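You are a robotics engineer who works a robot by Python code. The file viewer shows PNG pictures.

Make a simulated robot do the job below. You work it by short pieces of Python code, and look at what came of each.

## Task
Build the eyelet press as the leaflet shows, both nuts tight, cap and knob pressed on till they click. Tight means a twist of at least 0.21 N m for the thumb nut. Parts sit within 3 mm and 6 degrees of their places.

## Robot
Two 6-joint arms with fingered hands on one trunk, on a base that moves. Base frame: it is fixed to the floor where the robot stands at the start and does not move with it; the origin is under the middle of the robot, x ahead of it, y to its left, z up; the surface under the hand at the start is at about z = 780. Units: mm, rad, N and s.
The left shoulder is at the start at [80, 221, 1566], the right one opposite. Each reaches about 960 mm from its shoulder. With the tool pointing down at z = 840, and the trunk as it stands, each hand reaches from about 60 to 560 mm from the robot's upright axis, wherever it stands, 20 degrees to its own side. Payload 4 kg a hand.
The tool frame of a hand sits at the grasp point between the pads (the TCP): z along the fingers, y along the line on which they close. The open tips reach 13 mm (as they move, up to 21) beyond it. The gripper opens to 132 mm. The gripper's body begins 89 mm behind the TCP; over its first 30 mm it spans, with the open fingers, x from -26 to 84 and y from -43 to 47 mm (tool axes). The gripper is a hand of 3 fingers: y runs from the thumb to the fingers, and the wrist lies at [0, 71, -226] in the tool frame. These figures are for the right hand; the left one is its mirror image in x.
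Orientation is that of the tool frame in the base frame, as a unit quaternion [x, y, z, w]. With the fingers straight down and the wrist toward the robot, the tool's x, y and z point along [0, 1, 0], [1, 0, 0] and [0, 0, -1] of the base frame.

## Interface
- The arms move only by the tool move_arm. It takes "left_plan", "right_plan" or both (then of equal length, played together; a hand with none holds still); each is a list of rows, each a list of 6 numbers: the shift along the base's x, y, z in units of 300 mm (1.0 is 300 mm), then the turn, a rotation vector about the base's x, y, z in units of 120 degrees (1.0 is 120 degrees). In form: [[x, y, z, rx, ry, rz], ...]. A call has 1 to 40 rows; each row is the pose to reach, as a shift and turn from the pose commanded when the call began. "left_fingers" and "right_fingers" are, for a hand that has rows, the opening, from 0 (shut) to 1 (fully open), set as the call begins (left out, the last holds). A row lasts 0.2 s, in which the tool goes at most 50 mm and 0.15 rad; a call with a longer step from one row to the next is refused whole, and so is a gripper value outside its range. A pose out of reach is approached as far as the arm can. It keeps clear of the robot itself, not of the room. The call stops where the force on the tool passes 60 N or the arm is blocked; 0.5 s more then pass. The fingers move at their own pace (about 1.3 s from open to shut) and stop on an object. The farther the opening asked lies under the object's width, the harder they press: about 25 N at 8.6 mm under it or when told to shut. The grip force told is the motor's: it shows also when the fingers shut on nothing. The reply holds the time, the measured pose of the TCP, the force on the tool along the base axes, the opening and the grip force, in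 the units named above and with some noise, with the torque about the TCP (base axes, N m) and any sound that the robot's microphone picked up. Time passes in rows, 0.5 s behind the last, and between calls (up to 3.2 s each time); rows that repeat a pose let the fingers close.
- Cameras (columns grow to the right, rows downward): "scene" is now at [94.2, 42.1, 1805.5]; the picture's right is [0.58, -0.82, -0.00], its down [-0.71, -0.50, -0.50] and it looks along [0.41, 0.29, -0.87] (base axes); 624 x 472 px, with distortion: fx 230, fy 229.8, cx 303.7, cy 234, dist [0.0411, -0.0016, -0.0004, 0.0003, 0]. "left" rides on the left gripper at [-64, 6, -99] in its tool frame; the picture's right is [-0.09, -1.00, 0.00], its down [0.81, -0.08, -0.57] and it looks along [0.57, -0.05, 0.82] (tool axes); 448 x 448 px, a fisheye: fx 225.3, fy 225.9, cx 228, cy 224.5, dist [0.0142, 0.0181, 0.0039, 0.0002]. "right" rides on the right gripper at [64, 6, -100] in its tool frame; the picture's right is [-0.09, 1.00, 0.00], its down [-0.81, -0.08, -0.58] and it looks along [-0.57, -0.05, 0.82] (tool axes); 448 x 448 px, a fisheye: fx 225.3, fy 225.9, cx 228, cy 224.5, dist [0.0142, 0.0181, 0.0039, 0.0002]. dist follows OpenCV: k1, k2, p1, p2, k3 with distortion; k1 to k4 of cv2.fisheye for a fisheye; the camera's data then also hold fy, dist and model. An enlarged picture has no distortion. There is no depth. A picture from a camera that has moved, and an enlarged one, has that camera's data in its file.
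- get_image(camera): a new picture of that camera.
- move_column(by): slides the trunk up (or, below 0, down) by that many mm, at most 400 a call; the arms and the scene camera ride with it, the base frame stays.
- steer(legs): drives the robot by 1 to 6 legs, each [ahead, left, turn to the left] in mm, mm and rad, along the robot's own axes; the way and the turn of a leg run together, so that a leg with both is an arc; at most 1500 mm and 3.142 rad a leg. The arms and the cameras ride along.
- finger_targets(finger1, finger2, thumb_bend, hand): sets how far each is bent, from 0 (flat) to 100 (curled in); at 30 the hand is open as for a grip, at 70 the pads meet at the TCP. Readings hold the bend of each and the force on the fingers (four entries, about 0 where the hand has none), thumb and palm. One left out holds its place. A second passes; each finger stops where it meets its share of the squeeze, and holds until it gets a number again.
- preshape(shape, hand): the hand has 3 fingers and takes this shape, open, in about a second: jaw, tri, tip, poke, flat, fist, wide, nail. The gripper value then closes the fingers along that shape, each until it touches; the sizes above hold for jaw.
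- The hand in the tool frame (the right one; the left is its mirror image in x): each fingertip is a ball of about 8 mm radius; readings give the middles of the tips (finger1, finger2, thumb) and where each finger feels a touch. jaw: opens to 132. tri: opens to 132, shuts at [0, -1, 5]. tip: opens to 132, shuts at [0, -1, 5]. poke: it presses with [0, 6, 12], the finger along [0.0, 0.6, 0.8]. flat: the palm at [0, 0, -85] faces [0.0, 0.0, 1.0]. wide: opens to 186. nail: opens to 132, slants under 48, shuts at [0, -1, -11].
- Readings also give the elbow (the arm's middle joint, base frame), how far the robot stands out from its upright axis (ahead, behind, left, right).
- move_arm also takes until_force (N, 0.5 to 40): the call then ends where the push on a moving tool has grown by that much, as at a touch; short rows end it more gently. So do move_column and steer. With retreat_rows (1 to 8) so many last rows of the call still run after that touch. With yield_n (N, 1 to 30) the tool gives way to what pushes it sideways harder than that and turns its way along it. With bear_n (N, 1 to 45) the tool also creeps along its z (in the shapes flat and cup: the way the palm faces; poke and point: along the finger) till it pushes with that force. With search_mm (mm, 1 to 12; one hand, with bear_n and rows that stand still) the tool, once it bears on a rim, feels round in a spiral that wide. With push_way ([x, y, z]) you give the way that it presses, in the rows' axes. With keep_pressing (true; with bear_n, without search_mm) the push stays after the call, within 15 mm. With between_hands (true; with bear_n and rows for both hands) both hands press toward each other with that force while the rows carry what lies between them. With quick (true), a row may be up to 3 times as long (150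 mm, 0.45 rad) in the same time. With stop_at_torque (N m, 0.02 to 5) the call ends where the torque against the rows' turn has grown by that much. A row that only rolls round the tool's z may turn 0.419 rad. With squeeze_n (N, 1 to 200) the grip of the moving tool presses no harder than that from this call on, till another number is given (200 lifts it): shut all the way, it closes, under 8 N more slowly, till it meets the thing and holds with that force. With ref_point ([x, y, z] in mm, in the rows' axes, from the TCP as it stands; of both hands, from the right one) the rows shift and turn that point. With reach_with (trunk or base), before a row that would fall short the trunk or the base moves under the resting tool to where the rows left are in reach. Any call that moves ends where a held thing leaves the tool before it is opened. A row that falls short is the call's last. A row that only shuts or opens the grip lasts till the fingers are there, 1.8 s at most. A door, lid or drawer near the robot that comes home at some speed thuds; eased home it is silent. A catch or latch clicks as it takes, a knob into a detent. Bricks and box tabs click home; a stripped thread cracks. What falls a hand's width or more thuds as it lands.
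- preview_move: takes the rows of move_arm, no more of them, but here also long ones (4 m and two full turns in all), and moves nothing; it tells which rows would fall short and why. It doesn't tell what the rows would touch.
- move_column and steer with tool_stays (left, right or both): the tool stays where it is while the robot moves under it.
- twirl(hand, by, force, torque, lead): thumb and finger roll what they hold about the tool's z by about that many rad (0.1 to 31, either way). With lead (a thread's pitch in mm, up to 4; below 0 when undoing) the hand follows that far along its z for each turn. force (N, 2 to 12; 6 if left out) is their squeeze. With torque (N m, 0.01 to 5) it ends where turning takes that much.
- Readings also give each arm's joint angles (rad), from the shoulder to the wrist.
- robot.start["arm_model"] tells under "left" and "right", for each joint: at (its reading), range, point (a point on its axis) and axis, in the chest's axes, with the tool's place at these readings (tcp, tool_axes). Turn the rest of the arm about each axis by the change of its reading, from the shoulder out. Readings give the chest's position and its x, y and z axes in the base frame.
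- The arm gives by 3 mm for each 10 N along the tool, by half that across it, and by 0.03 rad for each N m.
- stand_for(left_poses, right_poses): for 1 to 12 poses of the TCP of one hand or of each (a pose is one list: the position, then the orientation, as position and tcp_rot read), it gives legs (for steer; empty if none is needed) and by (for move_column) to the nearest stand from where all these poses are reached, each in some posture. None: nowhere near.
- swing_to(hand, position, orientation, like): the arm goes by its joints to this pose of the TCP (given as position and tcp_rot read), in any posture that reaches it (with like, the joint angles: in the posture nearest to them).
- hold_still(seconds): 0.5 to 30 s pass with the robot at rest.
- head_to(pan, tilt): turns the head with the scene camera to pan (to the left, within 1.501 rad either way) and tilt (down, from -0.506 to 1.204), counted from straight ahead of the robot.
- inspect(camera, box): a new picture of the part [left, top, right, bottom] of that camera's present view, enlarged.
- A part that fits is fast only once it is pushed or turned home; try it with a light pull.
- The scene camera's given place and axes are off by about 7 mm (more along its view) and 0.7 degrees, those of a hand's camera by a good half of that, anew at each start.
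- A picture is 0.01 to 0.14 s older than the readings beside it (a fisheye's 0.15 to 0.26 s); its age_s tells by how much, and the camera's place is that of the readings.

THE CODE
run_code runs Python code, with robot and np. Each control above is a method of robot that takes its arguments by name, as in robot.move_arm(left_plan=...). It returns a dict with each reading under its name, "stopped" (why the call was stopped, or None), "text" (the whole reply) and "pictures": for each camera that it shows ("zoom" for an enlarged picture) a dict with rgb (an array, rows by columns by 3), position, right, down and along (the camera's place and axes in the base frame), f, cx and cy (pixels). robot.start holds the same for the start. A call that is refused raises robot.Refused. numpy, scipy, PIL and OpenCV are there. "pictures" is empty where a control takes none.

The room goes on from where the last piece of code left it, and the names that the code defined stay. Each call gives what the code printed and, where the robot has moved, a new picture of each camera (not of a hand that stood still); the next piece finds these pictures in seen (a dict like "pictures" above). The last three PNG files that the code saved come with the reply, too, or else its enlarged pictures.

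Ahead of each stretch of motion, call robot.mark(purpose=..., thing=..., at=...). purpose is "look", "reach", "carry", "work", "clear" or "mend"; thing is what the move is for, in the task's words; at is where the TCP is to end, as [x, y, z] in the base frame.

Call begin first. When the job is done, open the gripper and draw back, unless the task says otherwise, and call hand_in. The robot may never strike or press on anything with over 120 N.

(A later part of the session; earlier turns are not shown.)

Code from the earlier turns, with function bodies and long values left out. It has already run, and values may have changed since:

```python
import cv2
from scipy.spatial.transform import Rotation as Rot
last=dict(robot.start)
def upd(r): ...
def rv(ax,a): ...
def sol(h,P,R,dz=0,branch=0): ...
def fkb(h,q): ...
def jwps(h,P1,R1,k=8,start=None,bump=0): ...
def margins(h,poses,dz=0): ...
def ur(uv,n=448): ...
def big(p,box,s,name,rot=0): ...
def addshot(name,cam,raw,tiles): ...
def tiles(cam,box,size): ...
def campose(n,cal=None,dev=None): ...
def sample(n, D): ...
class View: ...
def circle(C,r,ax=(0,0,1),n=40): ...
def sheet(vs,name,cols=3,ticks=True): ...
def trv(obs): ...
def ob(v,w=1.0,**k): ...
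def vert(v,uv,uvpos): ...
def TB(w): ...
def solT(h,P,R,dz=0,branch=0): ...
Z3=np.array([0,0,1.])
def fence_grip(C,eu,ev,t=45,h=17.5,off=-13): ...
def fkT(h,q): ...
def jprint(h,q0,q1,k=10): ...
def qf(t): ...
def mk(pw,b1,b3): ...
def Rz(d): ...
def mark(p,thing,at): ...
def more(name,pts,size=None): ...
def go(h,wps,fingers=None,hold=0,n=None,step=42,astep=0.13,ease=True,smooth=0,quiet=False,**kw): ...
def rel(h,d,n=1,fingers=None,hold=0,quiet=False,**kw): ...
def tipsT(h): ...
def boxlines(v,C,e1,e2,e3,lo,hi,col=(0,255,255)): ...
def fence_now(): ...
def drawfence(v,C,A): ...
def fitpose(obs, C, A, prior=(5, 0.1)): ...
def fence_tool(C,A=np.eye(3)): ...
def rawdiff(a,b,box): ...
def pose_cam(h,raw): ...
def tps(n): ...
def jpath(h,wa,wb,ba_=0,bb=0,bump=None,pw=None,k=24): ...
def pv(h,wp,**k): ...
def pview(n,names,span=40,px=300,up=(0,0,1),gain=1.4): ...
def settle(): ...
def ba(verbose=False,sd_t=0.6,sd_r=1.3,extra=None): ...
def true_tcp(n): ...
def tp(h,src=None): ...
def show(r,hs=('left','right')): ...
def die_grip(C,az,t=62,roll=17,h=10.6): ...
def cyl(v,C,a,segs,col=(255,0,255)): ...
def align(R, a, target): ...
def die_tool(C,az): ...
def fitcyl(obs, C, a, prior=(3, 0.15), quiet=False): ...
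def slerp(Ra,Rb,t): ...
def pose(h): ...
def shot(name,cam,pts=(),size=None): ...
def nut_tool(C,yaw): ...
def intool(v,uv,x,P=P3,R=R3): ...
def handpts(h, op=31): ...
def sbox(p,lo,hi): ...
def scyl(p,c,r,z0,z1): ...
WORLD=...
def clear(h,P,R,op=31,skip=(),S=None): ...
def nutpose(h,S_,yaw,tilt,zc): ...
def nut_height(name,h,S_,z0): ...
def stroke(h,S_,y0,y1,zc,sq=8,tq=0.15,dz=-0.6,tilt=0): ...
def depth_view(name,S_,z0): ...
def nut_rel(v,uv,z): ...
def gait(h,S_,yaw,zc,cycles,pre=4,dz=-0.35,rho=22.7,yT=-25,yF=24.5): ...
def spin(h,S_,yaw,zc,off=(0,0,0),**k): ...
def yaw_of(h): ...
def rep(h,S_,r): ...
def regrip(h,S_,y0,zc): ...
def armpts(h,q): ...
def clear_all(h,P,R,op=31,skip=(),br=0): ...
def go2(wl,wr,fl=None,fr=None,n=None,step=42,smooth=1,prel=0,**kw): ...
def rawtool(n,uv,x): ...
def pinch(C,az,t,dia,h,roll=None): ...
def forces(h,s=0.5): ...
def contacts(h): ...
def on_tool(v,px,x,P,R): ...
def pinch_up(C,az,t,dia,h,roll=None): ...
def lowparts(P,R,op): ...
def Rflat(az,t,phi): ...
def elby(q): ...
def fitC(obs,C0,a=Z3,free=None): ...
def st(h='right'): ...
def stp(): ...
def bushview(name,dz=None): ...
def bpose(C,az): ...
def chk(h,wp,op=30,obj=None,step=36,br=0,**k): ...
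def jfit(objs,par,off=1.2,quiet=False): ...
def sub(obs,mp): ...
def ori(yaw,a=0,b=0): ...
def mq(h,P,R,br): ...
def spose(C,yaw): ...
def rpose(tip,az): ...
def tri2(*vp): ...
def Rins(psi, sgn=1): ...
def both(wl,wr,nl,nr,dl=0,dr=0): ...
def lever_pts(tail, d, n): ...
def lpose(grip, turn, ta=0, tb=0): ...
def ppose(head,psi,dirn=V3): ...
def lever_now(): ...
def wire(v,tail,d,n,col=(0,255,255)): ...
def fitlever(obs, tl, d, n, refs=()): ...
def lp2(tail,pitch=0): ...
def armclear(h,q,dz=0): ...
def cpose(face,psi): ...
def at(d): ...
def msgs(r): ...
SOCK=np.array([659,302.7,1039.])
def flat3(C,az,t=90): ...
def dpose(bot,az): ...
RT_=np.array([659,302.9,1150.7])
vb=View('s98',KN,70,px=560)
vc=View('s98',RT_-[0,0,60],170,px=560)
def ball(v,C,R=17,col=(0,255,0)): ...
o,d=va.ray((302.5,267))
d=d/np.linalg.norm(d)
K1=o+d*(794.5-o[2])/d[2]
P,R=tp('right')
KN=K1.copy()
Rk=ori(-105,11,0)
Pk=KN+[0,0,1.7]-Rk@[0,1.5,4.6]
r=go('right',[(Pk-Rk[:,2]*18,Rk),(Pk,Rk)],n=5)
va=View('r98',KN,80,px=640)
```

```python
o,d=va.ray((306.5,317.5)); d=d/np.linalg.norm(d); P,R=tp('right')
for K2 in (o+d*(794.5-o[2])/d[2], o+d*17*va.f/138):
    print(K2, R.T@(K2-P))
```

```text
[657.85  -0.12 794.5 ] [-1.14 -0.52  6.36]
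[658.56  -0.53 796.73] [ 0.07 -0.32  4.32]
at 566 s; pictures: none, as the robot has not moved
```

```python
dd=R@np.array([-0.6,-1.7,0.7]); mark('reach','knob',P+dd)
r=rel('right',dd,n=1,hold=2,fingers=0,squeeze_n=6,quiet=True); print(msgs(r)); st('right')
r=rel('right',[0,0,0],n=2,fingers=0,squeeze_n=20,quiet=True); print(msgs(r)); st('right')
shot('r99','right',[KN]); va=View('r99',KN,80,px=640); ball(va,KN); sheet([va],'a.png',1)
```

```text
['t: 567.2']
F [ 0.02 -0.4   0.06] ff [2.2, 2.1, 0.0, 0.0, 4.5, 0.0] grip 6.3 open 27.8 TCP [658.01   1.83 799.79] tips [[11.5, 20.5, 4.5], [-12.5, 23.0, 5.7], [-0.1, -23.0, 4.2]]
  tipsT [[664.3, -21.2, 797.6], [641.2, -17.4, 791.8], [664.8, 23.8, 795.7]]
  contact [662.04 -15.86 794.62] n [-0.35  0.82 -0.45]
  contact [646.56 -14.   793.73] n [0.81 0.51 0.3 ]
  contact [662.52  17.08 796.1 ] n [-0.32 -0.95  0.06]
['t: 568.0']
F [-0.02  0.04  0.  ] ff [8.1, 9.5, 0.0, 0.0, 18.1, 0.0] grip 20.0 open 27.4 TCP [658.17   1.78 799.88] tips [[12.0, 19.9, 4.8], [-12.6, 22.3, 5.0], [0.0, -21.0, 2.9]]
  tipsT [[665.2, -20.8, 797.5], [641.3, -16.7, 792.5], [664.3, 21.9, 797.1]]
  contact [662.82 -15.97 796.78] n [-0.44  0.89 -0.13]
  contact [645.33 -13.36 794.84] n [0.7  0.58 0.41]
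  contact [662.91  16.45 796.88] n [-0.24 -0.97 -0.03]
at 568 s; pictures: scene, right, a.png
```

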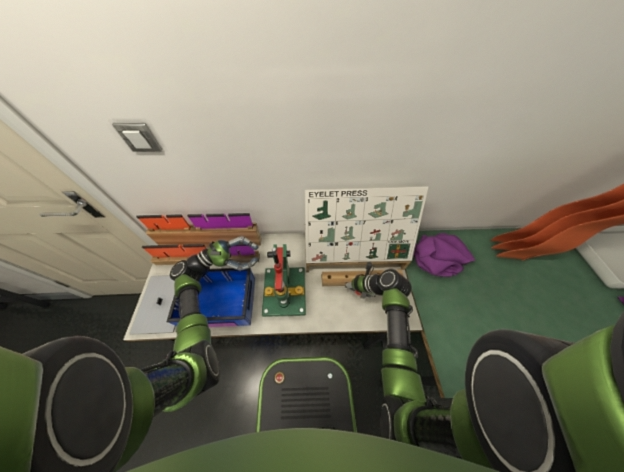

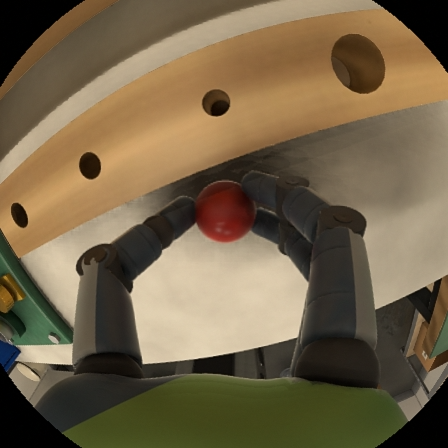

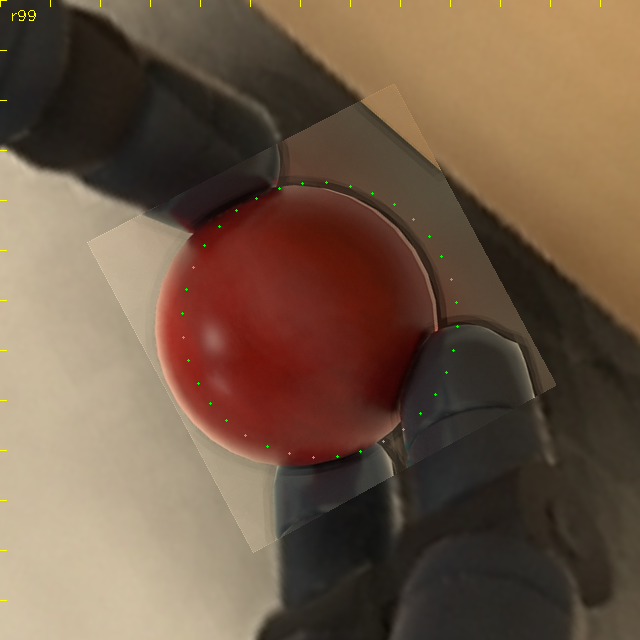

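```python
o,d=va.ray((297,324)); d=d/np.linalg.norm(d); P,R=tp('right')
for K2 in (o+d*(794.5-o[2])/d[2], o+d*17*va.f/140):
    print(K2, R.T@(K2-P), [round(np.linalg.norm(P+R@np.array(t)-K2),1) for t in last['right_fingertips']])
PG,RG=P.copy(),R.copy(); aK=R.T@Z3
Pl,Rl=tp('left'); print(Pl,Rl.round(2)); cam=Pl+Rl@np.array([-64,6,-99]); al=Rl@np.array([.57,-.05,.82]); print('left cam',cam,al)
print(last['trunk travel left (down, up)'])
kT=np.array([-1.5,1.0,4.5])
for dz in (40,60,80,100,120):
    c=cam+[0,0,dz]; d=RT_-c
    Sl=handpts('left',27); pl=Pl+[0,0,dz]+Sl[:,:3]@Rl.T
    out=[]
    for yaw in (-125,-115,-105,-95,-85,-75):
        Rr=Rz(np.radians(yaw+105))@RG if False else rv([0,0,1],np.radians(yaw+105))@RG
        Pr=RT_+[0,0,25]-Rr@kT; m,q=solT('right',Pr,Rr,dz)
        Sr=handpts('right',27); pr=Pr-[0,0,25]+Sr[:,:3]@Rr.T
        dist=(np.linalg.norm(pl[:,None]-pr[None],axis=2)-Sl[:,3][:,None]-Sr[:,3][None]).min()
        out.append((yaw,None if m is None else round(m,2),round(dist),None if q is None else round(elby(q))))
    print(dz,'dist',np.linalg.norm(d).round(),'off axis',np.degrees(np.arccos(d@al/np.linalg.norm(d)/np.linalg.norm(al))).round(),'elev',np.degrees(np.arcsin(d[2]/np.linalg.norm(d))).round(),clear('left',Pl+[0,0,dz],Rl,27),out)
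```

```text
[656.41   0.3  794.5 ] [-2.33  1.9   5.03] [np.float64(23.0), np.float64(22.8), np.float64(23.1)]
[657.88  -0.43 798.83] [0.09 2.21 1.09] [np.float64(21.6), np.float64(24.1), np.float64(23.3)]
[ 727.24  390.94 1001.99] [[-0.47 -0.88 -0.03]
 [-0.01  0.04 -1.  ]
 [ 0.88 -0.47 -0.02]]
left cam [755.13 490.44 944.94] [-0.25 -0.82  0.51]
[-719.0, 121.0]
40 dist 268.0 off axis 11.0 elev 38.0 (30.8, 'pinend') [(-125, np.float64(0.13), 113, -123), (-115, np.float64(0.24), 113, -128), (-105, np.float64(0.21), 113, -133), (-95, np.float64(0.18), 114, -136), (-85, np.float64(0.12), 115, -138), (-75, np.float64(0.06), 116, -138)]
60 dist 256.0 off axis 10.0 elev 35.0 (40.1, 'pinend') [(-125, np.float64(0.13), 97, -133), (-115, np.float64(0.27), 97, -138), (-105, np.float64(0.27), 97, -142), (-95, np.float64(0.23), 98, -145), (-85, np.float64(0.18), 99, -146), (-75, np.float64(0.11), 101, -146)]
80 dist 245.0 off axis 9.0 elev 31.0 (54.6, 'pinend') [(-125, np.float64(0.13), 82, -142), (-115, np.float64(0.28), 82, -147), (-105, np.float64(0.33), 82, -151), (-95, np.float64(0.29), 83, -153), (-85, np.float64(0.23), 85, -154), (-75, np.float64(0.16), 87, -153)]
100 dist 236.0 off axis 10.0 elev 27.0 (71.4, 'pinend') [(-125, np.float64(0.13), 69, -151), (-115, np.float64(0.28), 68, -156), (-105, np.float64(0.39), 69, -159), (-95, np.float64(0.34), 70, -161), (-85, np.float64(0.28), 72, -161), (-75, np.float64(0.2), 75, -160)]
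120 dist 228.0 off axis 12.0 elev 22.0 (79.6, 'rodup') [(-125, np.float64(0.12), 55, -159), (-115, np.float64(0.29), 55, -163), (-105, np.float64(0.44), 57, -166), (-95, np.float64(0.4), 59, -168), (-85, np.float64(0.33), 63, -168), (-75, np.float64(0.25), 66, -166)]
at 568 s; pictures: none, as the robot has not moved
```

```python
shot('l98','left',[])
vl=View('l98',Pl,170,px=760)
for dz,col in ((0,(255,255,255)),(60,(255,0,0)),(80,(0,255,0)),(100,(0,128,255)),(120,(255,255,0))):
    for X,rr in ((RT_,6),(RT_+[0,0,12],10),(RT_-[0,0,20],6)):
        for x in vl.pr(circle(X-[0,0,dz],rr,Z3,16)): cv2.circle(vl.ov,(int(x[0]),int(x[1])),1,col,-1)
sheet([vl],'a.png',1)
```

```text
at 568 s; pictures: a.png
```

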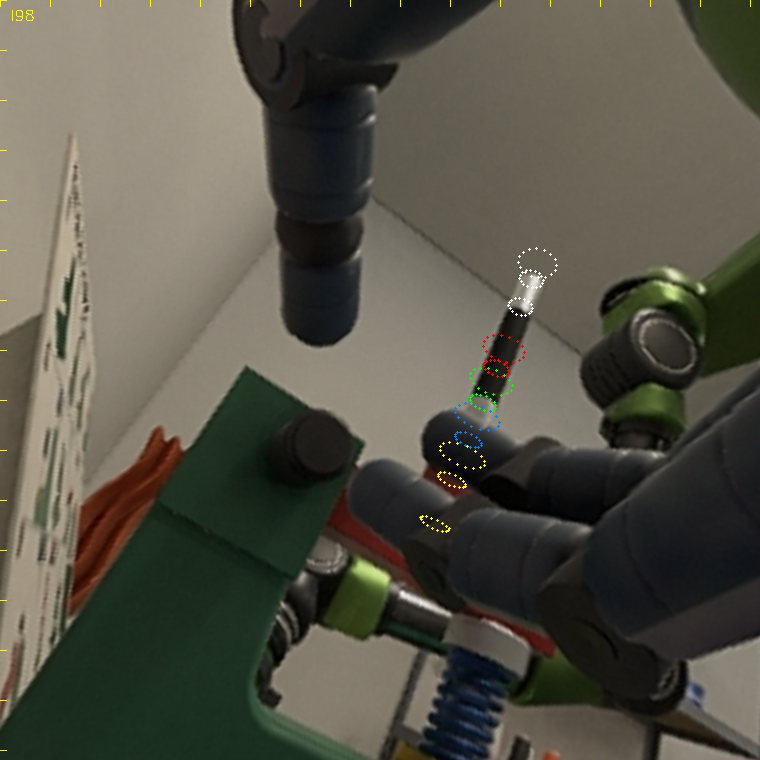

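```python
kT=np.array([-2.3,1.9,5.0])
mark('carry','knob',PG+[0,0,60])
r=upd(robot.move_column(by=60)); print(msgs(r)); st('right'); st('left')
Pa=RT_+[0,0,13.5+14]-RG@kT
P,R=tp('right')
wp=[(np.array([645,40,980.]),RG),(np.array([640,150,1130.]),RG),(np.array([650,240,1200.]),RG),(Pa+[0,-8,14],RG),(Pa,RG)]
ob=np.array([[*kT,17.]])
chk('right',wp,27,ob,smooth=1,step=38)
```

```text
['t: 569.3']
F [-0.02  0.04  0.  ] ff [8.1, 9.9, 0.0, 0.1, 18.3, 0.0] grip 19.4 open 27.5 TCP [658.25   0.89 859.77] tips [[12.0, 19.9, 4.8], [-12.6, 22.3, 5.0], [0.0, -21.0, 2.9]]
  tipsT [[665.2, -21.7, 857.4], [641.4, -17.6, 852.4], [664.3, 21.0, 856.9]]
  contact [662.9  -16.66 856.35] n [-0.42  0.89 -0.18]
  contact [646.06 -14.64 854.09] n [0.81 0.51 0.29]
  contact [662.9   15.17 856.66] n [-0.24 -0.97 -0.05]
F [ 0.   -0.15 -0.24] ff [0.0, 0.0, 0.0, 0.0, 0.0, 0.0] grip 0.0 open 27.6 TCP [ 727.28  391.54 1061.25] tips [[-12.2, 21.3, 4.7], [12.6, 20.8, 4.7], [0.1, -22.0, 4.1]]
  tipsT [[714.0, 387.8, 1040.4], [702.9, 387.6, 1062.6], [746.5, 386.5, 1071.5]]
  contact [ 747.18  375.49 1076.18] n [ 0.05 -0.92  0.39]
[656.   8. 881.] 0.65 (53.4, 'rack') (47.4, 'rack') (-212, array([ 0.21, -0.24,  0.  ,  1.77,  0.71, -1.35,  1.47]))
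[653.  17. 910.] 0.61 (82.0, 'rack') (75.2, 'rack') (-212, array([ 0.18, -0.27,  0.  ,  1.88,  0.69, -1.39,  1.54]))
[649.  28. 943.] 0.56 (107.7, 'leaflet') (105.5, 'leaflet') (-213, array([ 0.14, -0.28,  0.  ,  1.98,  0.68, -1.44,  1.63]))
[646.  41. 975.] 0.48 (129.8, 'leaflet') (128.1, 'leaflet') (-216, array([ 0.1 , -0.29,  0.  ,  2.08,  0.66, -1.49,  1.72]))
[ 644.   58. 1004.] 0.4 (146.1, 'leaflet') (144.5, 'leaflet') (-220, array([ 0.03, -0.28,  0.  ,  2.16,  0.63, -1.52,  1.82]))
[ 643.   78. 1032.] 0.33 (147.6, 'pinend') (159.4, 'leaflet') (-224, array([-0.04, -0.27,  0.  ,  2.23,  0.6 , -1.55,  1.93]))
[ 642.   99. 1060.] 0.27 (131.0, 'rodup') (173.6, 'pinend') (-227, array([-0.12, -0.24,  0.  ,  2.3 ,  0.57, -1.59,  2.04]))
[ 641.  119. 1088.] 0.22 (110.6, 'rodup') (162.2, 'lever') (-227, array([-0.19, -0.2 ,  0.  ,  2.35,  0.54, -1.63,  2.14]))
[ 641.  140. 1115.] 0.18 (89.5, 'rodup') (141.7, 'rodup') (-224, array([-0.27, -0.14,  0.  ,  2.39,  0.5 , -1.69,  2.24]))
[ 642.  164. 1139.] 0.16 (70.0, 'rodup') (118.0, 'rodup') (-216, array([-0.35, -0.07,  0.  ,  2.41,  0.46, -1.74,  2.34]))
[ 644.  190. 1161.] 0.16 (58.3, 'rodup') (91.7, 'rodup') (-202, array([-0.43,  0.  ,  0.  ,  2.41,  0.42, -1.78,  2.42]))
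[ 648.  218. 1182.] 0.18 (51.5, 'rodup') (67.8, 'rodup') (-185, array([-0.5 ,  0.09,  0.  ,  2.39,  0.38, -1.82,  2.49]))
[ 652.  247. 1195.] 0.17 (40.0, 'rodup') (47.2, 'rodup') (-165, array([-0.58,  0.16,  0.  ,  2.35,  0.33, -1.83,  2.55]))
[ 657.  276. 1197.] 0.2 (33.3, 'rodup') (29.3, 'rodup') (-150, array([-0.64,  0.21,  0.  ,  2.29,  0.29, -1.81,  2.58]))
[ 660.  296. 1192.] 0.23 (29.0, 'rodup') (18.4, 'rodup') (-142, array([-0.67,  0.22,  0.  ,  2.24,  0.27, -1.77,  2.59]))
[ 661.  304. 1184.] 0.27 (20.8, 'rodup') (10.2, 'rodup') (-141, array([-0.69,  0.22,  0.  ,  2.21,  0.25, -1.74,  2.59]))
16 every row is in reach
at 569 s; pictures: scene, right, left
```

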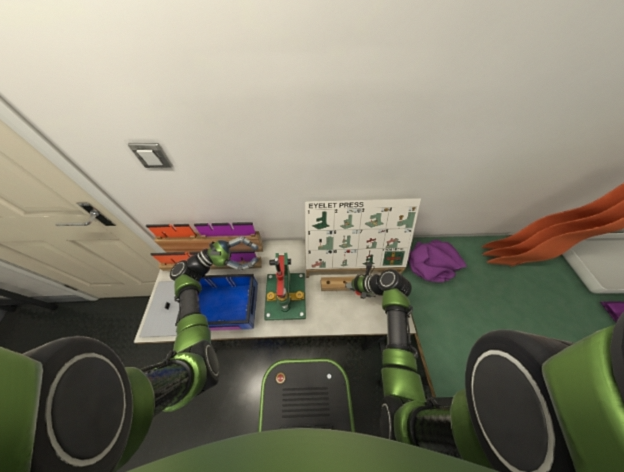

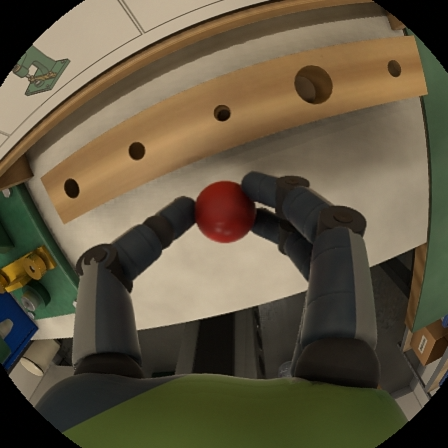

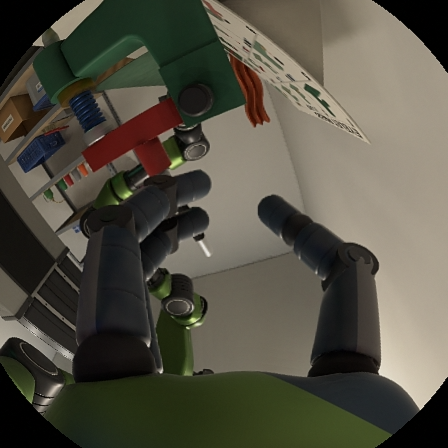

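```python
shot('s99','scene',[RT_,SOCK]); shot('l99','left',[RT_,SOCK])
mark('carry','knob',Pa)
r=go('right',wp,smooth=1,step=38); print(msgs(r)); st('right')
P,R=tp('right'); Kc=P+R@kT; print(Kc, R@aK*57.3)
X=RT_+[0,0,14]
shot('r100','right',[X]); shot('l100','left',[X]); shot('s100','scene',[X])
vs=[View(n,X,90,px=600) for n in ('r100','l100','s100')]
for v in vs:
    ball(v,Kc)
    for x in v.pr(circle(RT_,6,Z3,16)): cv2.circle(v.ov,(int(x[0]),int(x[1])),1,(0,255,255),-1)
sheet(vs,'a.png',3)
```

```text
t 573.1 stopped None
right T [ 660.51  305.59 1183.98] (read [ 660.7  306.4 1183.8] ) y [-0.27 -0.96  0.  ] z [ 0.19 -0.05 -0.98] F [-0.33  0.86 -0.6 ] M [ 0.01 -0.01 -0.01] open 27.6 grip 20.3 ff [9.3, 10.5, 0.0, 0.1, 17.9, 0.1] touch [[7.8, 16.4, 4.5], [-9.0, 18.0, 4.0], [0.5, -14.6, 2.0]] q [-0.7   0.22  0.    2.22  0.24 -1.75  2.6 ]
['t: 573.1']
F [-0.02  0.04  0.  ] ff [9.3, 10.5, 0.0, 0.1, 17.9, 0.1] grip 20.3 open 27.6 TCP [ 660.51  305.59 1183.98] tips [[12.0, 19.9, 4.8], [-12.6, 22.3, 5.0], [0.0, -21.0, 2.9]]
  tipsT [[667.5, 283.0, 1181.6], [643.6, 287.1, 1176.7], [666.6, 325.7, 1181.1]]
  contact [ 664.36  287.5  1181.1 ] n [-0.57  0.82 -0.1 ]
  contact [ 647.95  290.38 1178.34] n [0.77 0.57 0.29]
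  contact [ 665.25  319.42 1182.09] n [-0.22 -0.96  0.15]
[ 658.76  304.09 1178.64] [ 0.06  0.15 57.3 ]
at 573 s; pictures: scene, right, a.png
```

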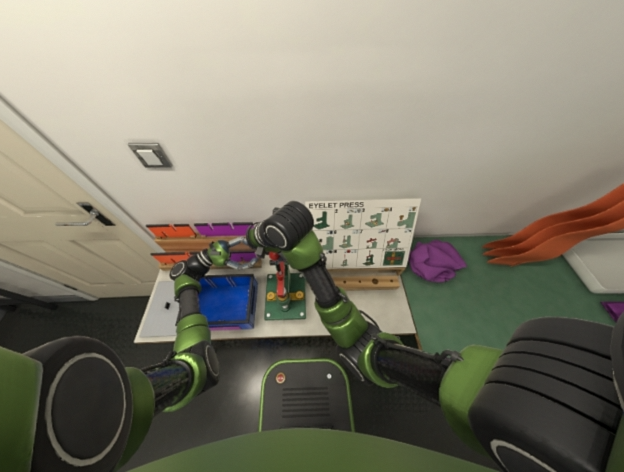

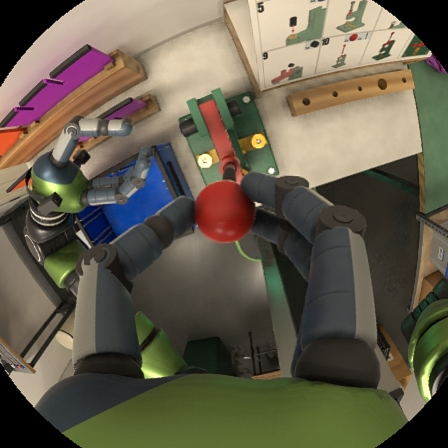

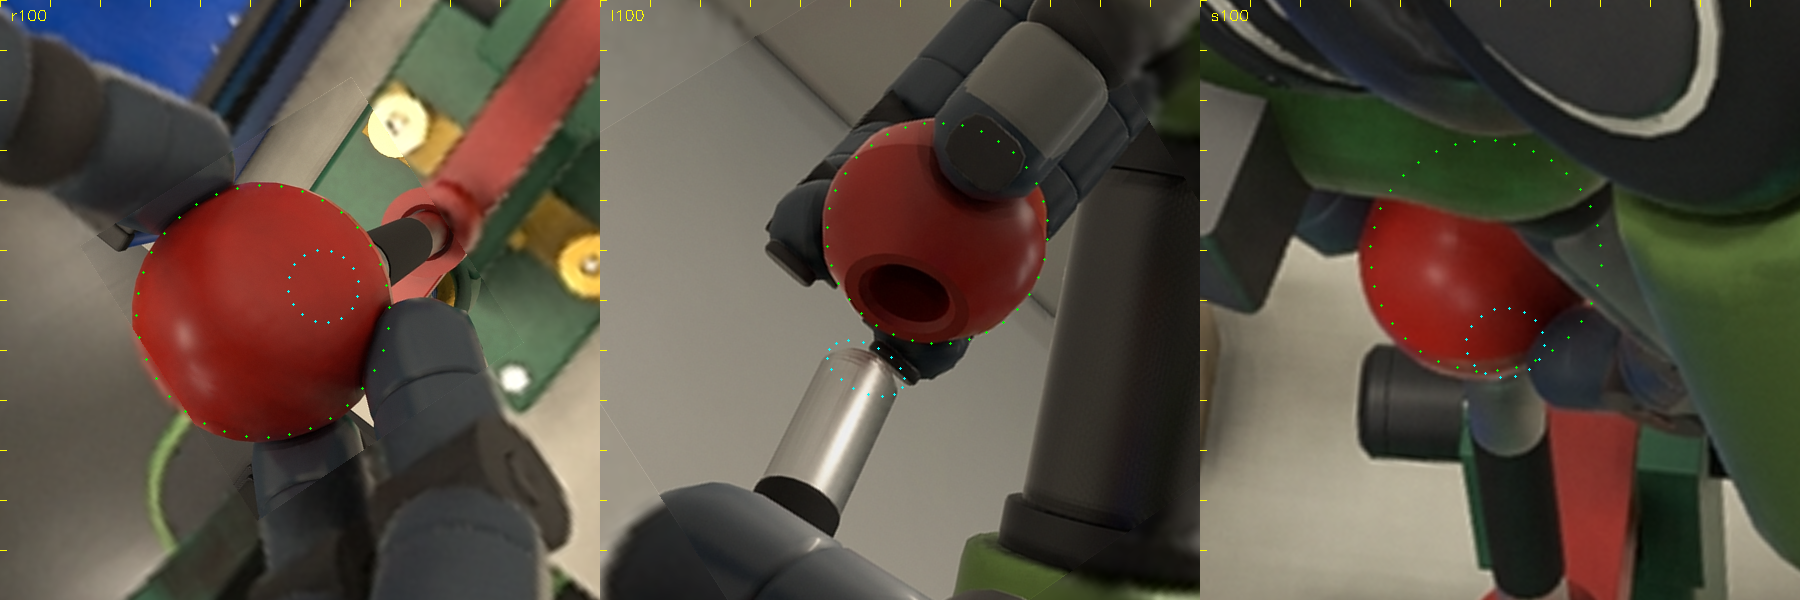

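```python
vl=View('l100',RT_+[0,0,10],75,px=900,gain=1.6)
vs_=View('s100',RT_+[0,0,-5],90,px=900)
sheet([vl,vs_],'a.png',2)
vr=View('r100',RT_+[0,0,0],75,px=900); sheet([vr],'b.png',1)
```

```text
at 573 s; pictures: a.png, b.png
```

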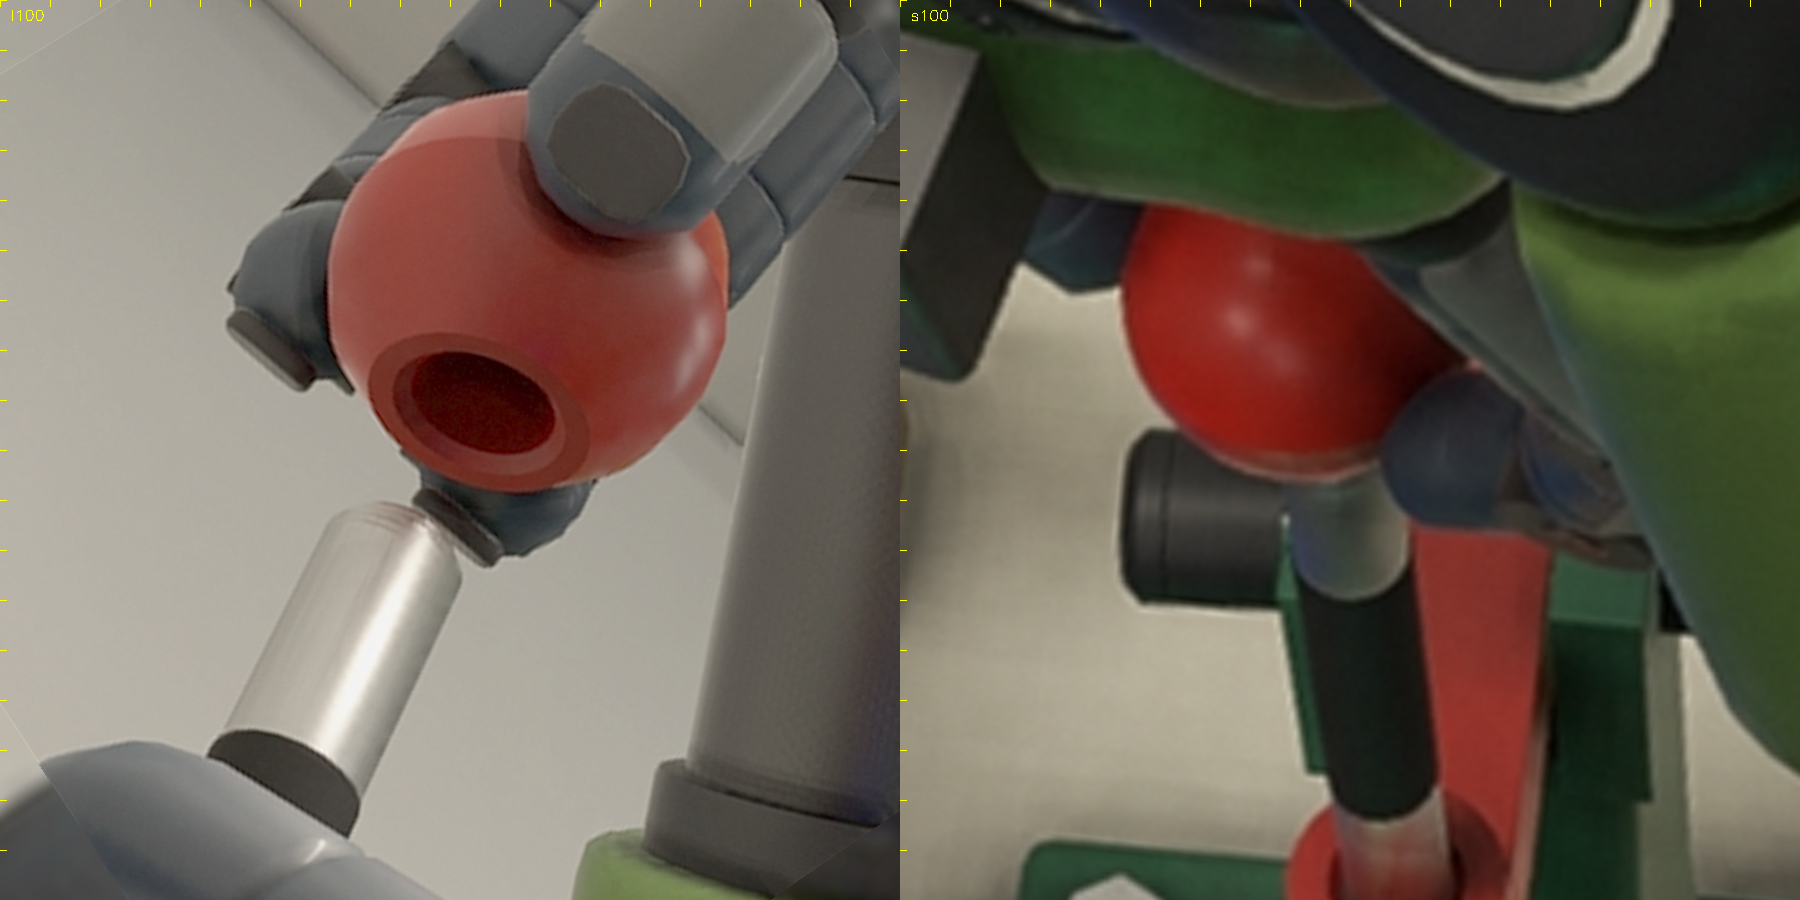

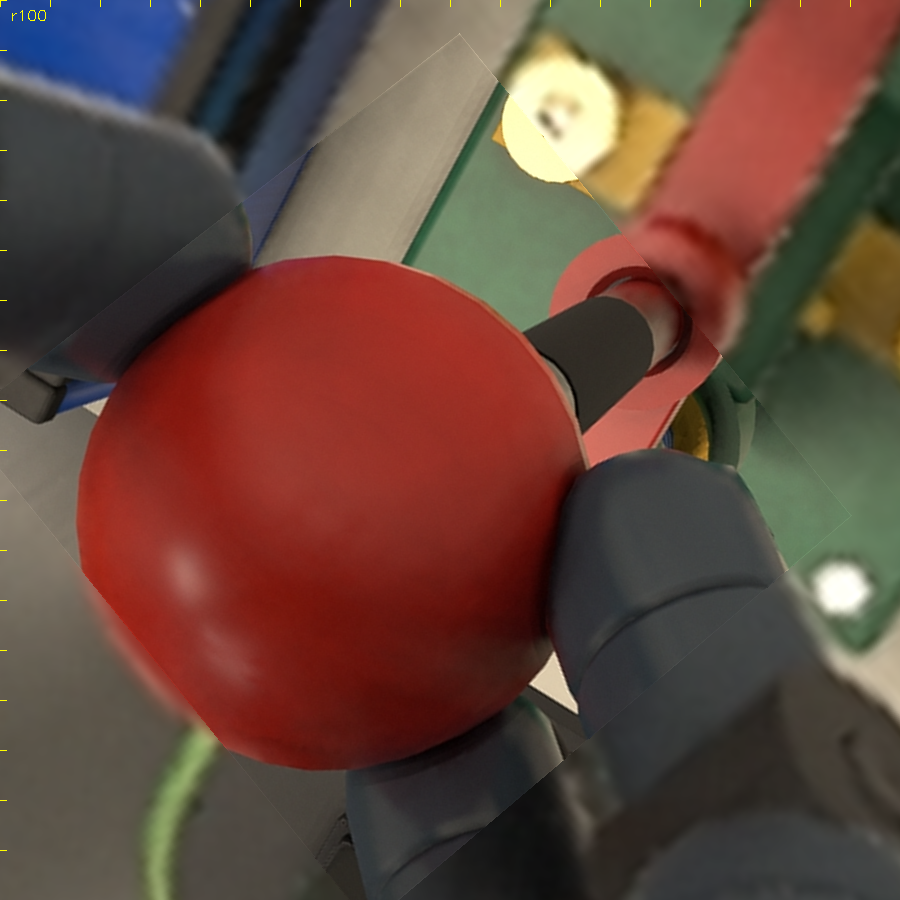

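```python
A=np.array
ko=[('b',vl,'R',A(p),.15) for p in [(328,290),(345,205),(400,133),(470,98),(727,290),(716,352),(670,432),(620,470)]]
ko+=[('c',vl,('-h','rf'),A(p),.2) for p in [(368,385),(385,348),(440,333),(510,348),(565,385),(590,435),(570,480),(520,491),(450,479),(395,440)]]
ko+=[('c',vl,('-h','rc'),A(p),.2) for p in [(392,392),(410,360),(450,352),(510,365),(555,400),(566,435),(550,465),(510,474),(450,460),(410,430)]]
ko+=[('b',vs_,'R',A(p),.25) for p in [(222,290),(232,355),(265,420),(320,465),(400,480),(470,460),(243,210)]]
ko+=[('b',vr,'R',A(p),.15) for p in [(335,256),(440,276),(525,335),(585,465),(78,520),(100,420),(320,770),(250,757),(535,680)]]
ro=[('s',vl,'r',A(p),.15) for p in [(328,525),(225,728),(460,583),(360,790)]]
ro+=[('c',vl,('-sl','r2'),A(p),.2) for p in [(212,745),(260,730),(320,753),(358,800)]]
ro+=[('c',vl,(-1.2,'r'),A(p),.4) for p in [(340,514),(385,503),(430,520),(458,560)]]
ro+=[('s',vs_,'r2',A(p),.25) for p in [(400,600),(433,795),(520,600),(538,780)]]
ro+=[('s',vs_,'r',A(p),.25) for p in [(392,520),(512,520),(440,850),(548,850)]]
ro+=[('c',vs_,('-sl','r2'),A(p),.3) for p in [(450,600),(415,585),(495,585)]]
ro+=[('s',vr,'r2',A(p),.2) for p in [(530,333),(595,298),(585,428),(645,375)]]
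o_,pv_,sh=jfit({'knob':(Kc,Z3,3,.15,ko),'rod':(RT_,Z3,2,.03,ro)},dict(R=(17,.3),h=(13.7,.7),rf=(10,.7),rc=(7.6,.7),r=(6,.15),r2=(6.2,.2),sl=(24,3)))
kc,ka=o_['knob']; rc,ra=o_['rod']; mouth=kc-ka*pv_['h']; print('mouth',mouth,'mouth-rod',mouth-rc, 'perp',(mouth-rc)-ra*((mouth-rc)@ra))
```

```text
knob [ 659.18  303.5  1179.12] axis [ 2.79 -1.59 57.21]
rod [ 658.91  301.8  1151.02] axis [-0.38 -0.08 57.3 ]
{'R': 17.37, 'h': 14.28, 'rf': 9.86, 'rc': 7.69, 'r': 5.88, 'r2': 5.99, 'sl': 24.81} {'l100': array([0., 0., 0.]), 's100': array([-1.32,  1.68, -0.08]), 'r100': array([-0.07,  0.23,  0.68])} res [-1.2  0.2  0.9 -0.  -0.7 -1.5 -0.2  0.3  0.5 -0.4  0.   0.1  0.3  0.7 -1.  -0.1 -0.9  0.3  0.2 -0.3  0.3 -0.3 -0.5  0.3 -0.6  0.1  0.2  0.6  0.  -0.3  1.3  2.2  0.4 -2.3  0.4 -0.   0.6  0.7 -2.1
  0.4 -1.3 -0.1  0.5  0.8 -0.3 -0.6  0.2 -1.  -0.6  0.4  0.  -0.9  0.9 -0.2 -0.6  0.5  1.  -0.5  0.6 -0.7 -0.2  1.6  0.5  0.5 -0.1 -0.9  0.3  0.2 -0.6 -2.  -0.2]
mouth [ 658.48  303.9  1164.86] mouth-rod [-0.43  2.1  13.84] perp [-0.34  2.12  0.  ]
at 573 s; pictures: none, as the robot has not moved
```

```python
P,R=tp('right'); mT=R.T@(mouth-P); kaT=R.T@ka; kcT=R.T@(kc-P)
tgt=Z3*1.0; tgt=(ra+Z3)/2; tgt/=np.linalg.norm(tgt)
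R2=align(R,kaT,tgt); P2=rc+ra*3-R2@mT
print(P2-P, np.degrees(Rot.from_matrix(R2@R.T).as_rotvec()), solT('right',P2,R2))
pv('right',[(P2,R2),(P2-[0,0,25],R2)])
mark('carry','knob',P2)
r=go('right',[(P2,R2)],n=4); print(msgs(r)); st('right')
P,R=tp('right'); print('mouth',P+R@mT-rc,R@kaT*57.3)
X=rc+[0,0,8]
shot('r101','right',[X,X-[0,0,30]]); shot('l101','left',[X]); shot('s101','scene',[X])
vl=View('l101',rc+[0,0,5],75,px=900,gain=1.6); vs_=View('s101',rc+[0,0,-10],90,px=900); sheet([vl,vs_],'a.png',2)
vr=View('r101',rc,75,px=900); sheet([vr],'b.png',1)
```

```text
[ -0.59  -1.58 -10.81] [-1.55 -2.98 -0.01] (np.float64(0.3118838182938197), array([-0.73,  0.18,  0.  ,  2.21,  0.18, -1.7 ,  2.57]))
2 every row is in reach
t 574.3 stopped None
right T [ 660.12  303.08 1173.08] (read [ 659.77  303.76 1172.5 ] ) y [-0.26 -0.96  0.02] z [ 0.23 -0.08 -0.97] F [-0.2   0.92 -0.6 ] M [0.02 0.02 0.01] open 27.7 grip 19.5 ff [9.4, 10.7, 0.1, 0.0, 17.8, 0.1] touch [[8.4, 15.2, 5.4], [-8.8, 17.0, 4.9], [-0.1, -16.7, 4.6]] q [-0.73  0.19  0.    2.22  0.18 -1.71  2.57]
['t: 574.3']
F [-0.02  0.04  0.  ] ff [9.4, 10.7, 0.1, 0.0, 17.8, 0.1] grip 19.5 open 27.7 TCP [ 660.12  303.08 1173.08] tips [[11.6, 19.2, 3.5], [-11.3, 21.4, 4.0], [0.2, -21.9, 4.1]]
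  tipsT [[666.7, 281.4, 1172.9], [644.8, 285.0, 1166.8], [667.1, 323.8, 1168.8]]
  contact [ 665.21  285.87 1170.16] n [-0.27  0.83 -0.49]
  contact [ 648.53  288.52 1166.43] n [ 0.72  0.69 -0.06]
  contact [ 665.52  318.84 1168.34] n [-0.29 -0.95 -0.09]
mouth [ 0.12 -0.95  2.92] [-0.01  0.03 57.3 ]
at 574 s; pictures: scene, right, a.png, b.png
```

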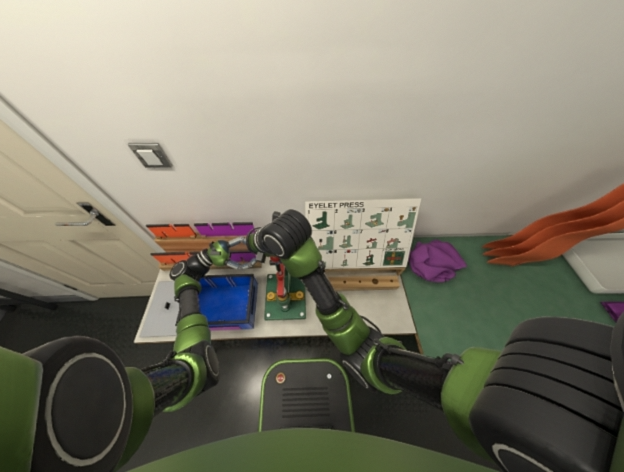

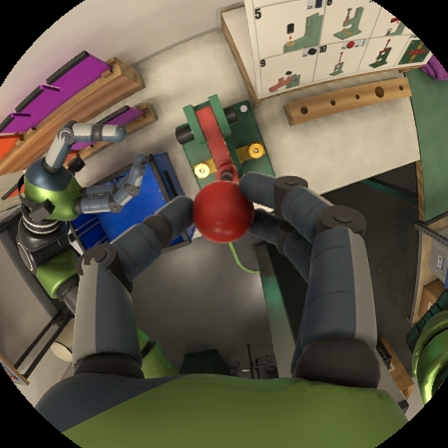

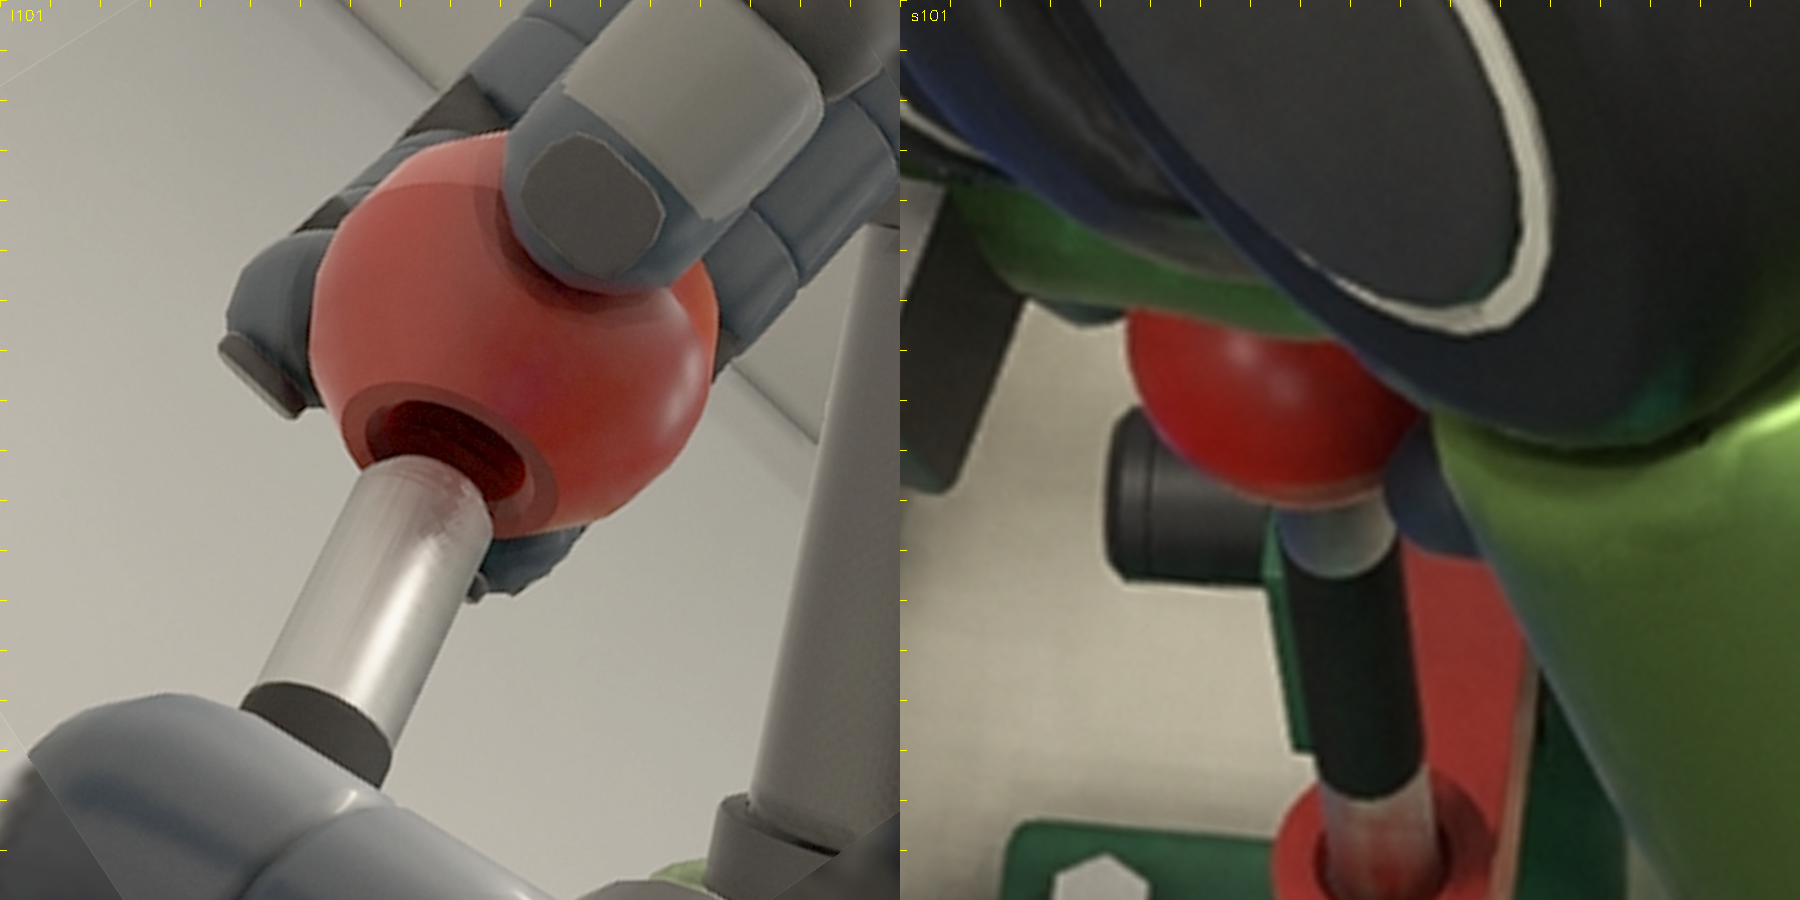

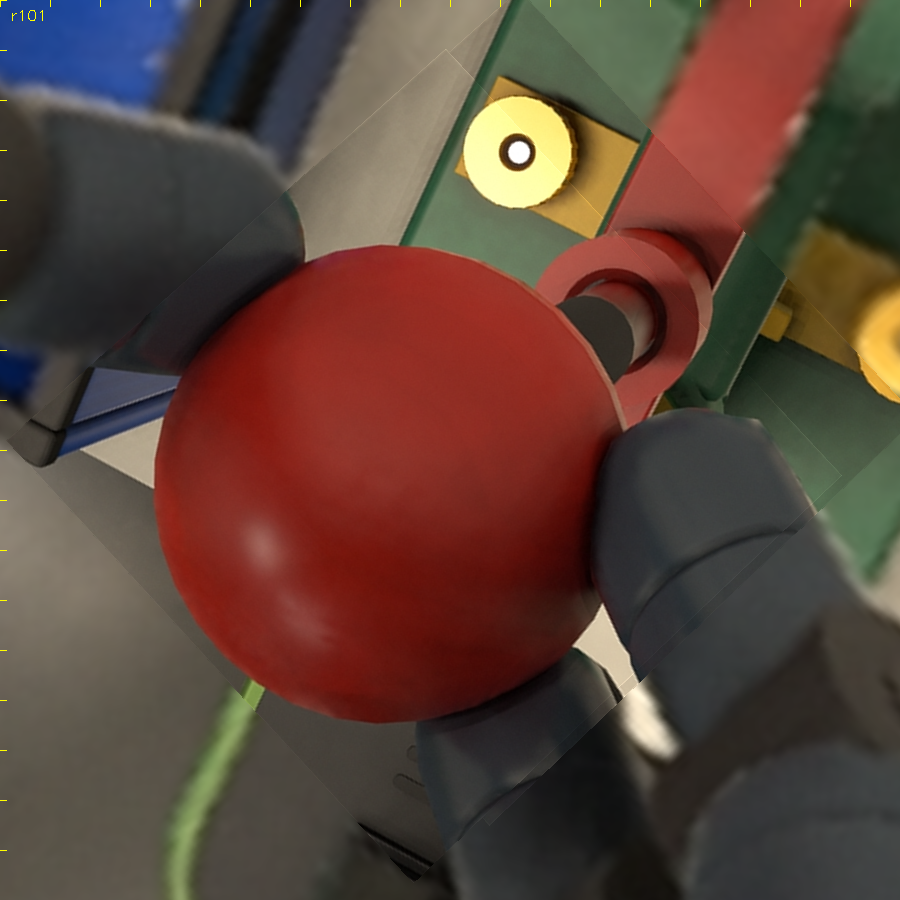

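```python
ko=[('b',vl,'R',A(p),.15) for p in [(310,335),(325,255),(375,178),(440,142),(717,325),(705,400),(660,478),(600,520)]]
ko+=[('c',vl,('-h','rf'),A(p),.2) for p in [(342,425),(360,393),(410,382),(480,402),(535,448),(557,495),(540,528),(505,538)]]
ko+=[('c',vl,('-h','rc'),A(p),.2) for p in [(365,435),(385,407),(430,402),(490,428),(528,470),(530,505),(505,519)]]
ko+=[('b',vs_,'R',A(p),.25) for p in [(227,340),(240,400),(280,462),(340,497),(400,508),(470,495)]]
ko+=[('b',vr,'R',A(p),.15) for p in [(390,245),(480,263),(560,315),(615,400),(155,490),(170,410),(185,605),(270,690),(385,722),(585,630)]]
ro=[('s',vl,'r',A(p),.15) for p in [(358,480),(258,683),(492,540),(392,745)]]
ro+=[('c',vl,('-sl','r2'),A(p),.2) for p in [(243,700),(290,683),(350,705),(390,752)]]
ro+=[('c',vl,(-1.2,'r'),A(p),.4) for p in [(372,466),(412,455),(460,472),(490,515)]]
ro+=[('s',vs_,'r2',A(p),.25) for p in [(387,570),(420,765),(497,540),(523,760)]]
ro+=[('s',vs_,'r',A(p),.25) for p in [(425,820),(535,820)]]
ro+=[('c',vs_,('-sl','r2'),A(p),.3) for p in [(435,577),(400,565),(480,558)]]
ro+=[('s',vr,'r2',A(p),.4) for p in [(562,301),(618,380)]]
P,R=tp('right')
o_,pv_,sh=jfit({'knob':(P+R@kcT,R@kaT,2,.05,ko),'rod':(rc,ra,1,.01,ro)},dict(R=(17.37,.1),h=(14.28,.15),rf=(9.86,.2),rc=(7.69,.2),r=(5.9,.1),r2=(6.0,.1),sl=(24.8,.5)))
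kc2,ka2=o_['knob']; rc2,ra2=o_['rod']; mouth2=kc2-ka2*pv_['h']; print('mouth',mouth2,'mouth-rod',mouth2-rc2, 'perp',(mouth2-rc2)-ra2*((mouth2-rc2)@ra2))
```

```text
knob [ 658.86  303.18 1168.77] axis [ 0.14  2.65 57.24]
rod [ 658.98  302.69 1150.72] axis [-0.56  0.08 57.3 ]
{'R': 17.4, 'h': 14.35, 'rf': 9.72, 'rc': 7.56, 'r': 5.9, 'r2': 5.96, 'sl': 24.91} {'l101': array([0., 0., 0.]), 's101': array([-1.  ,  1.22, -0.49]), 'r101': array([ 0.05, -0.94, -0.48])} res [-0.9 -0.2  2.5  1.   0.  -0.8  0.6  0.1  0.3  0.5 -0.5 -0.9  0.6  0.6  0.  -0.3 -0.   0.8 -0.2  0.1  0.5 -0.4  0.1 -0.8 -0.1  1.2  0.4  0.  -0.3  0.9 -0.  -0.2 -0.6 -0.1 -1.3  0.8  0.1 -0.9  0.7
  0.5 -1.3  0.8 -0.8 -1.3  0.4  0.1 -1.   0.7 -0.2 -0.5  0.7 -0.5 -1.3 -0.6 -1.5  0.6  0.7 -0.1 -0.2 -0.4  0.6  0.7]
mouth [ 658.83  302.52 1154.44] mouth-rod [-0.15 -0.17  3.72] perp [-0.12 -0.18 -0.  ]
at 574 s; pictures: none, as the robot has not moved
```

```python
P,R=tp('right'); Pst=P.copy(); mT=R.T@(mouth2-P)
mark('work','knob',P-[0,0,20])
r=rel('right',[0.1,0.1,-26],n=10,until_force=6,quiet=True); print(msgs(r), r['stopped'], r['right_force']); st('right')
P,R=tp('right'); print('down',P-Pst,'depth',(rc2-(P+R@mT)))
shot('l102','left',[X]); vl=View('l102',rc+[0,0,0],75,px=800,gain=1.6); sheet([vl],'a.png',1)
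```

```text
['t: 576.9', 'heard: snap', "stopped in row 10 (right hand): the force on the tool changed by as much as was asked; the commanded pose now lies on the row's line, as far along as the tool got"] stopped in row 10 (right hand): the force on the tool changed by as much as was asked; the commanded pose now lies on the row's line, as far along as the tool got [-0.6, 0.7, 2.1]
F [-0.02  0.04  0.  ] ff [9.2, 10.9, 0.1, 0.0, 17.9, 0.0] grip 20.7 open 27.0 TCP [ 661.06  303.6  1155.81] tips [[11.8, 19.2, 4.2], [-11.3, 21.4, 4.0], [-0.1, -21.1, 3.7]]
  tipsT [[668.0, 281.8, 1154.9], [645.7, 285.5, 1149.4], [667.4, 323.7, 1151.9]]
  contact [ 665.49  286.47 1152.99] n [-0.44  0.83 -0.34]
  contact [ 649.11  289.17 1149.34] n [ 0.68  0.73 -0.02]
  contact [ 666.43  318.36 1151.9 ] n [-0.19 -0.98 -0.  ]
down [  0.95   0.52 -17.27] depth [-0.8  -0.4  13.55]
at 577 s; pictures: scene, right, a.png
```

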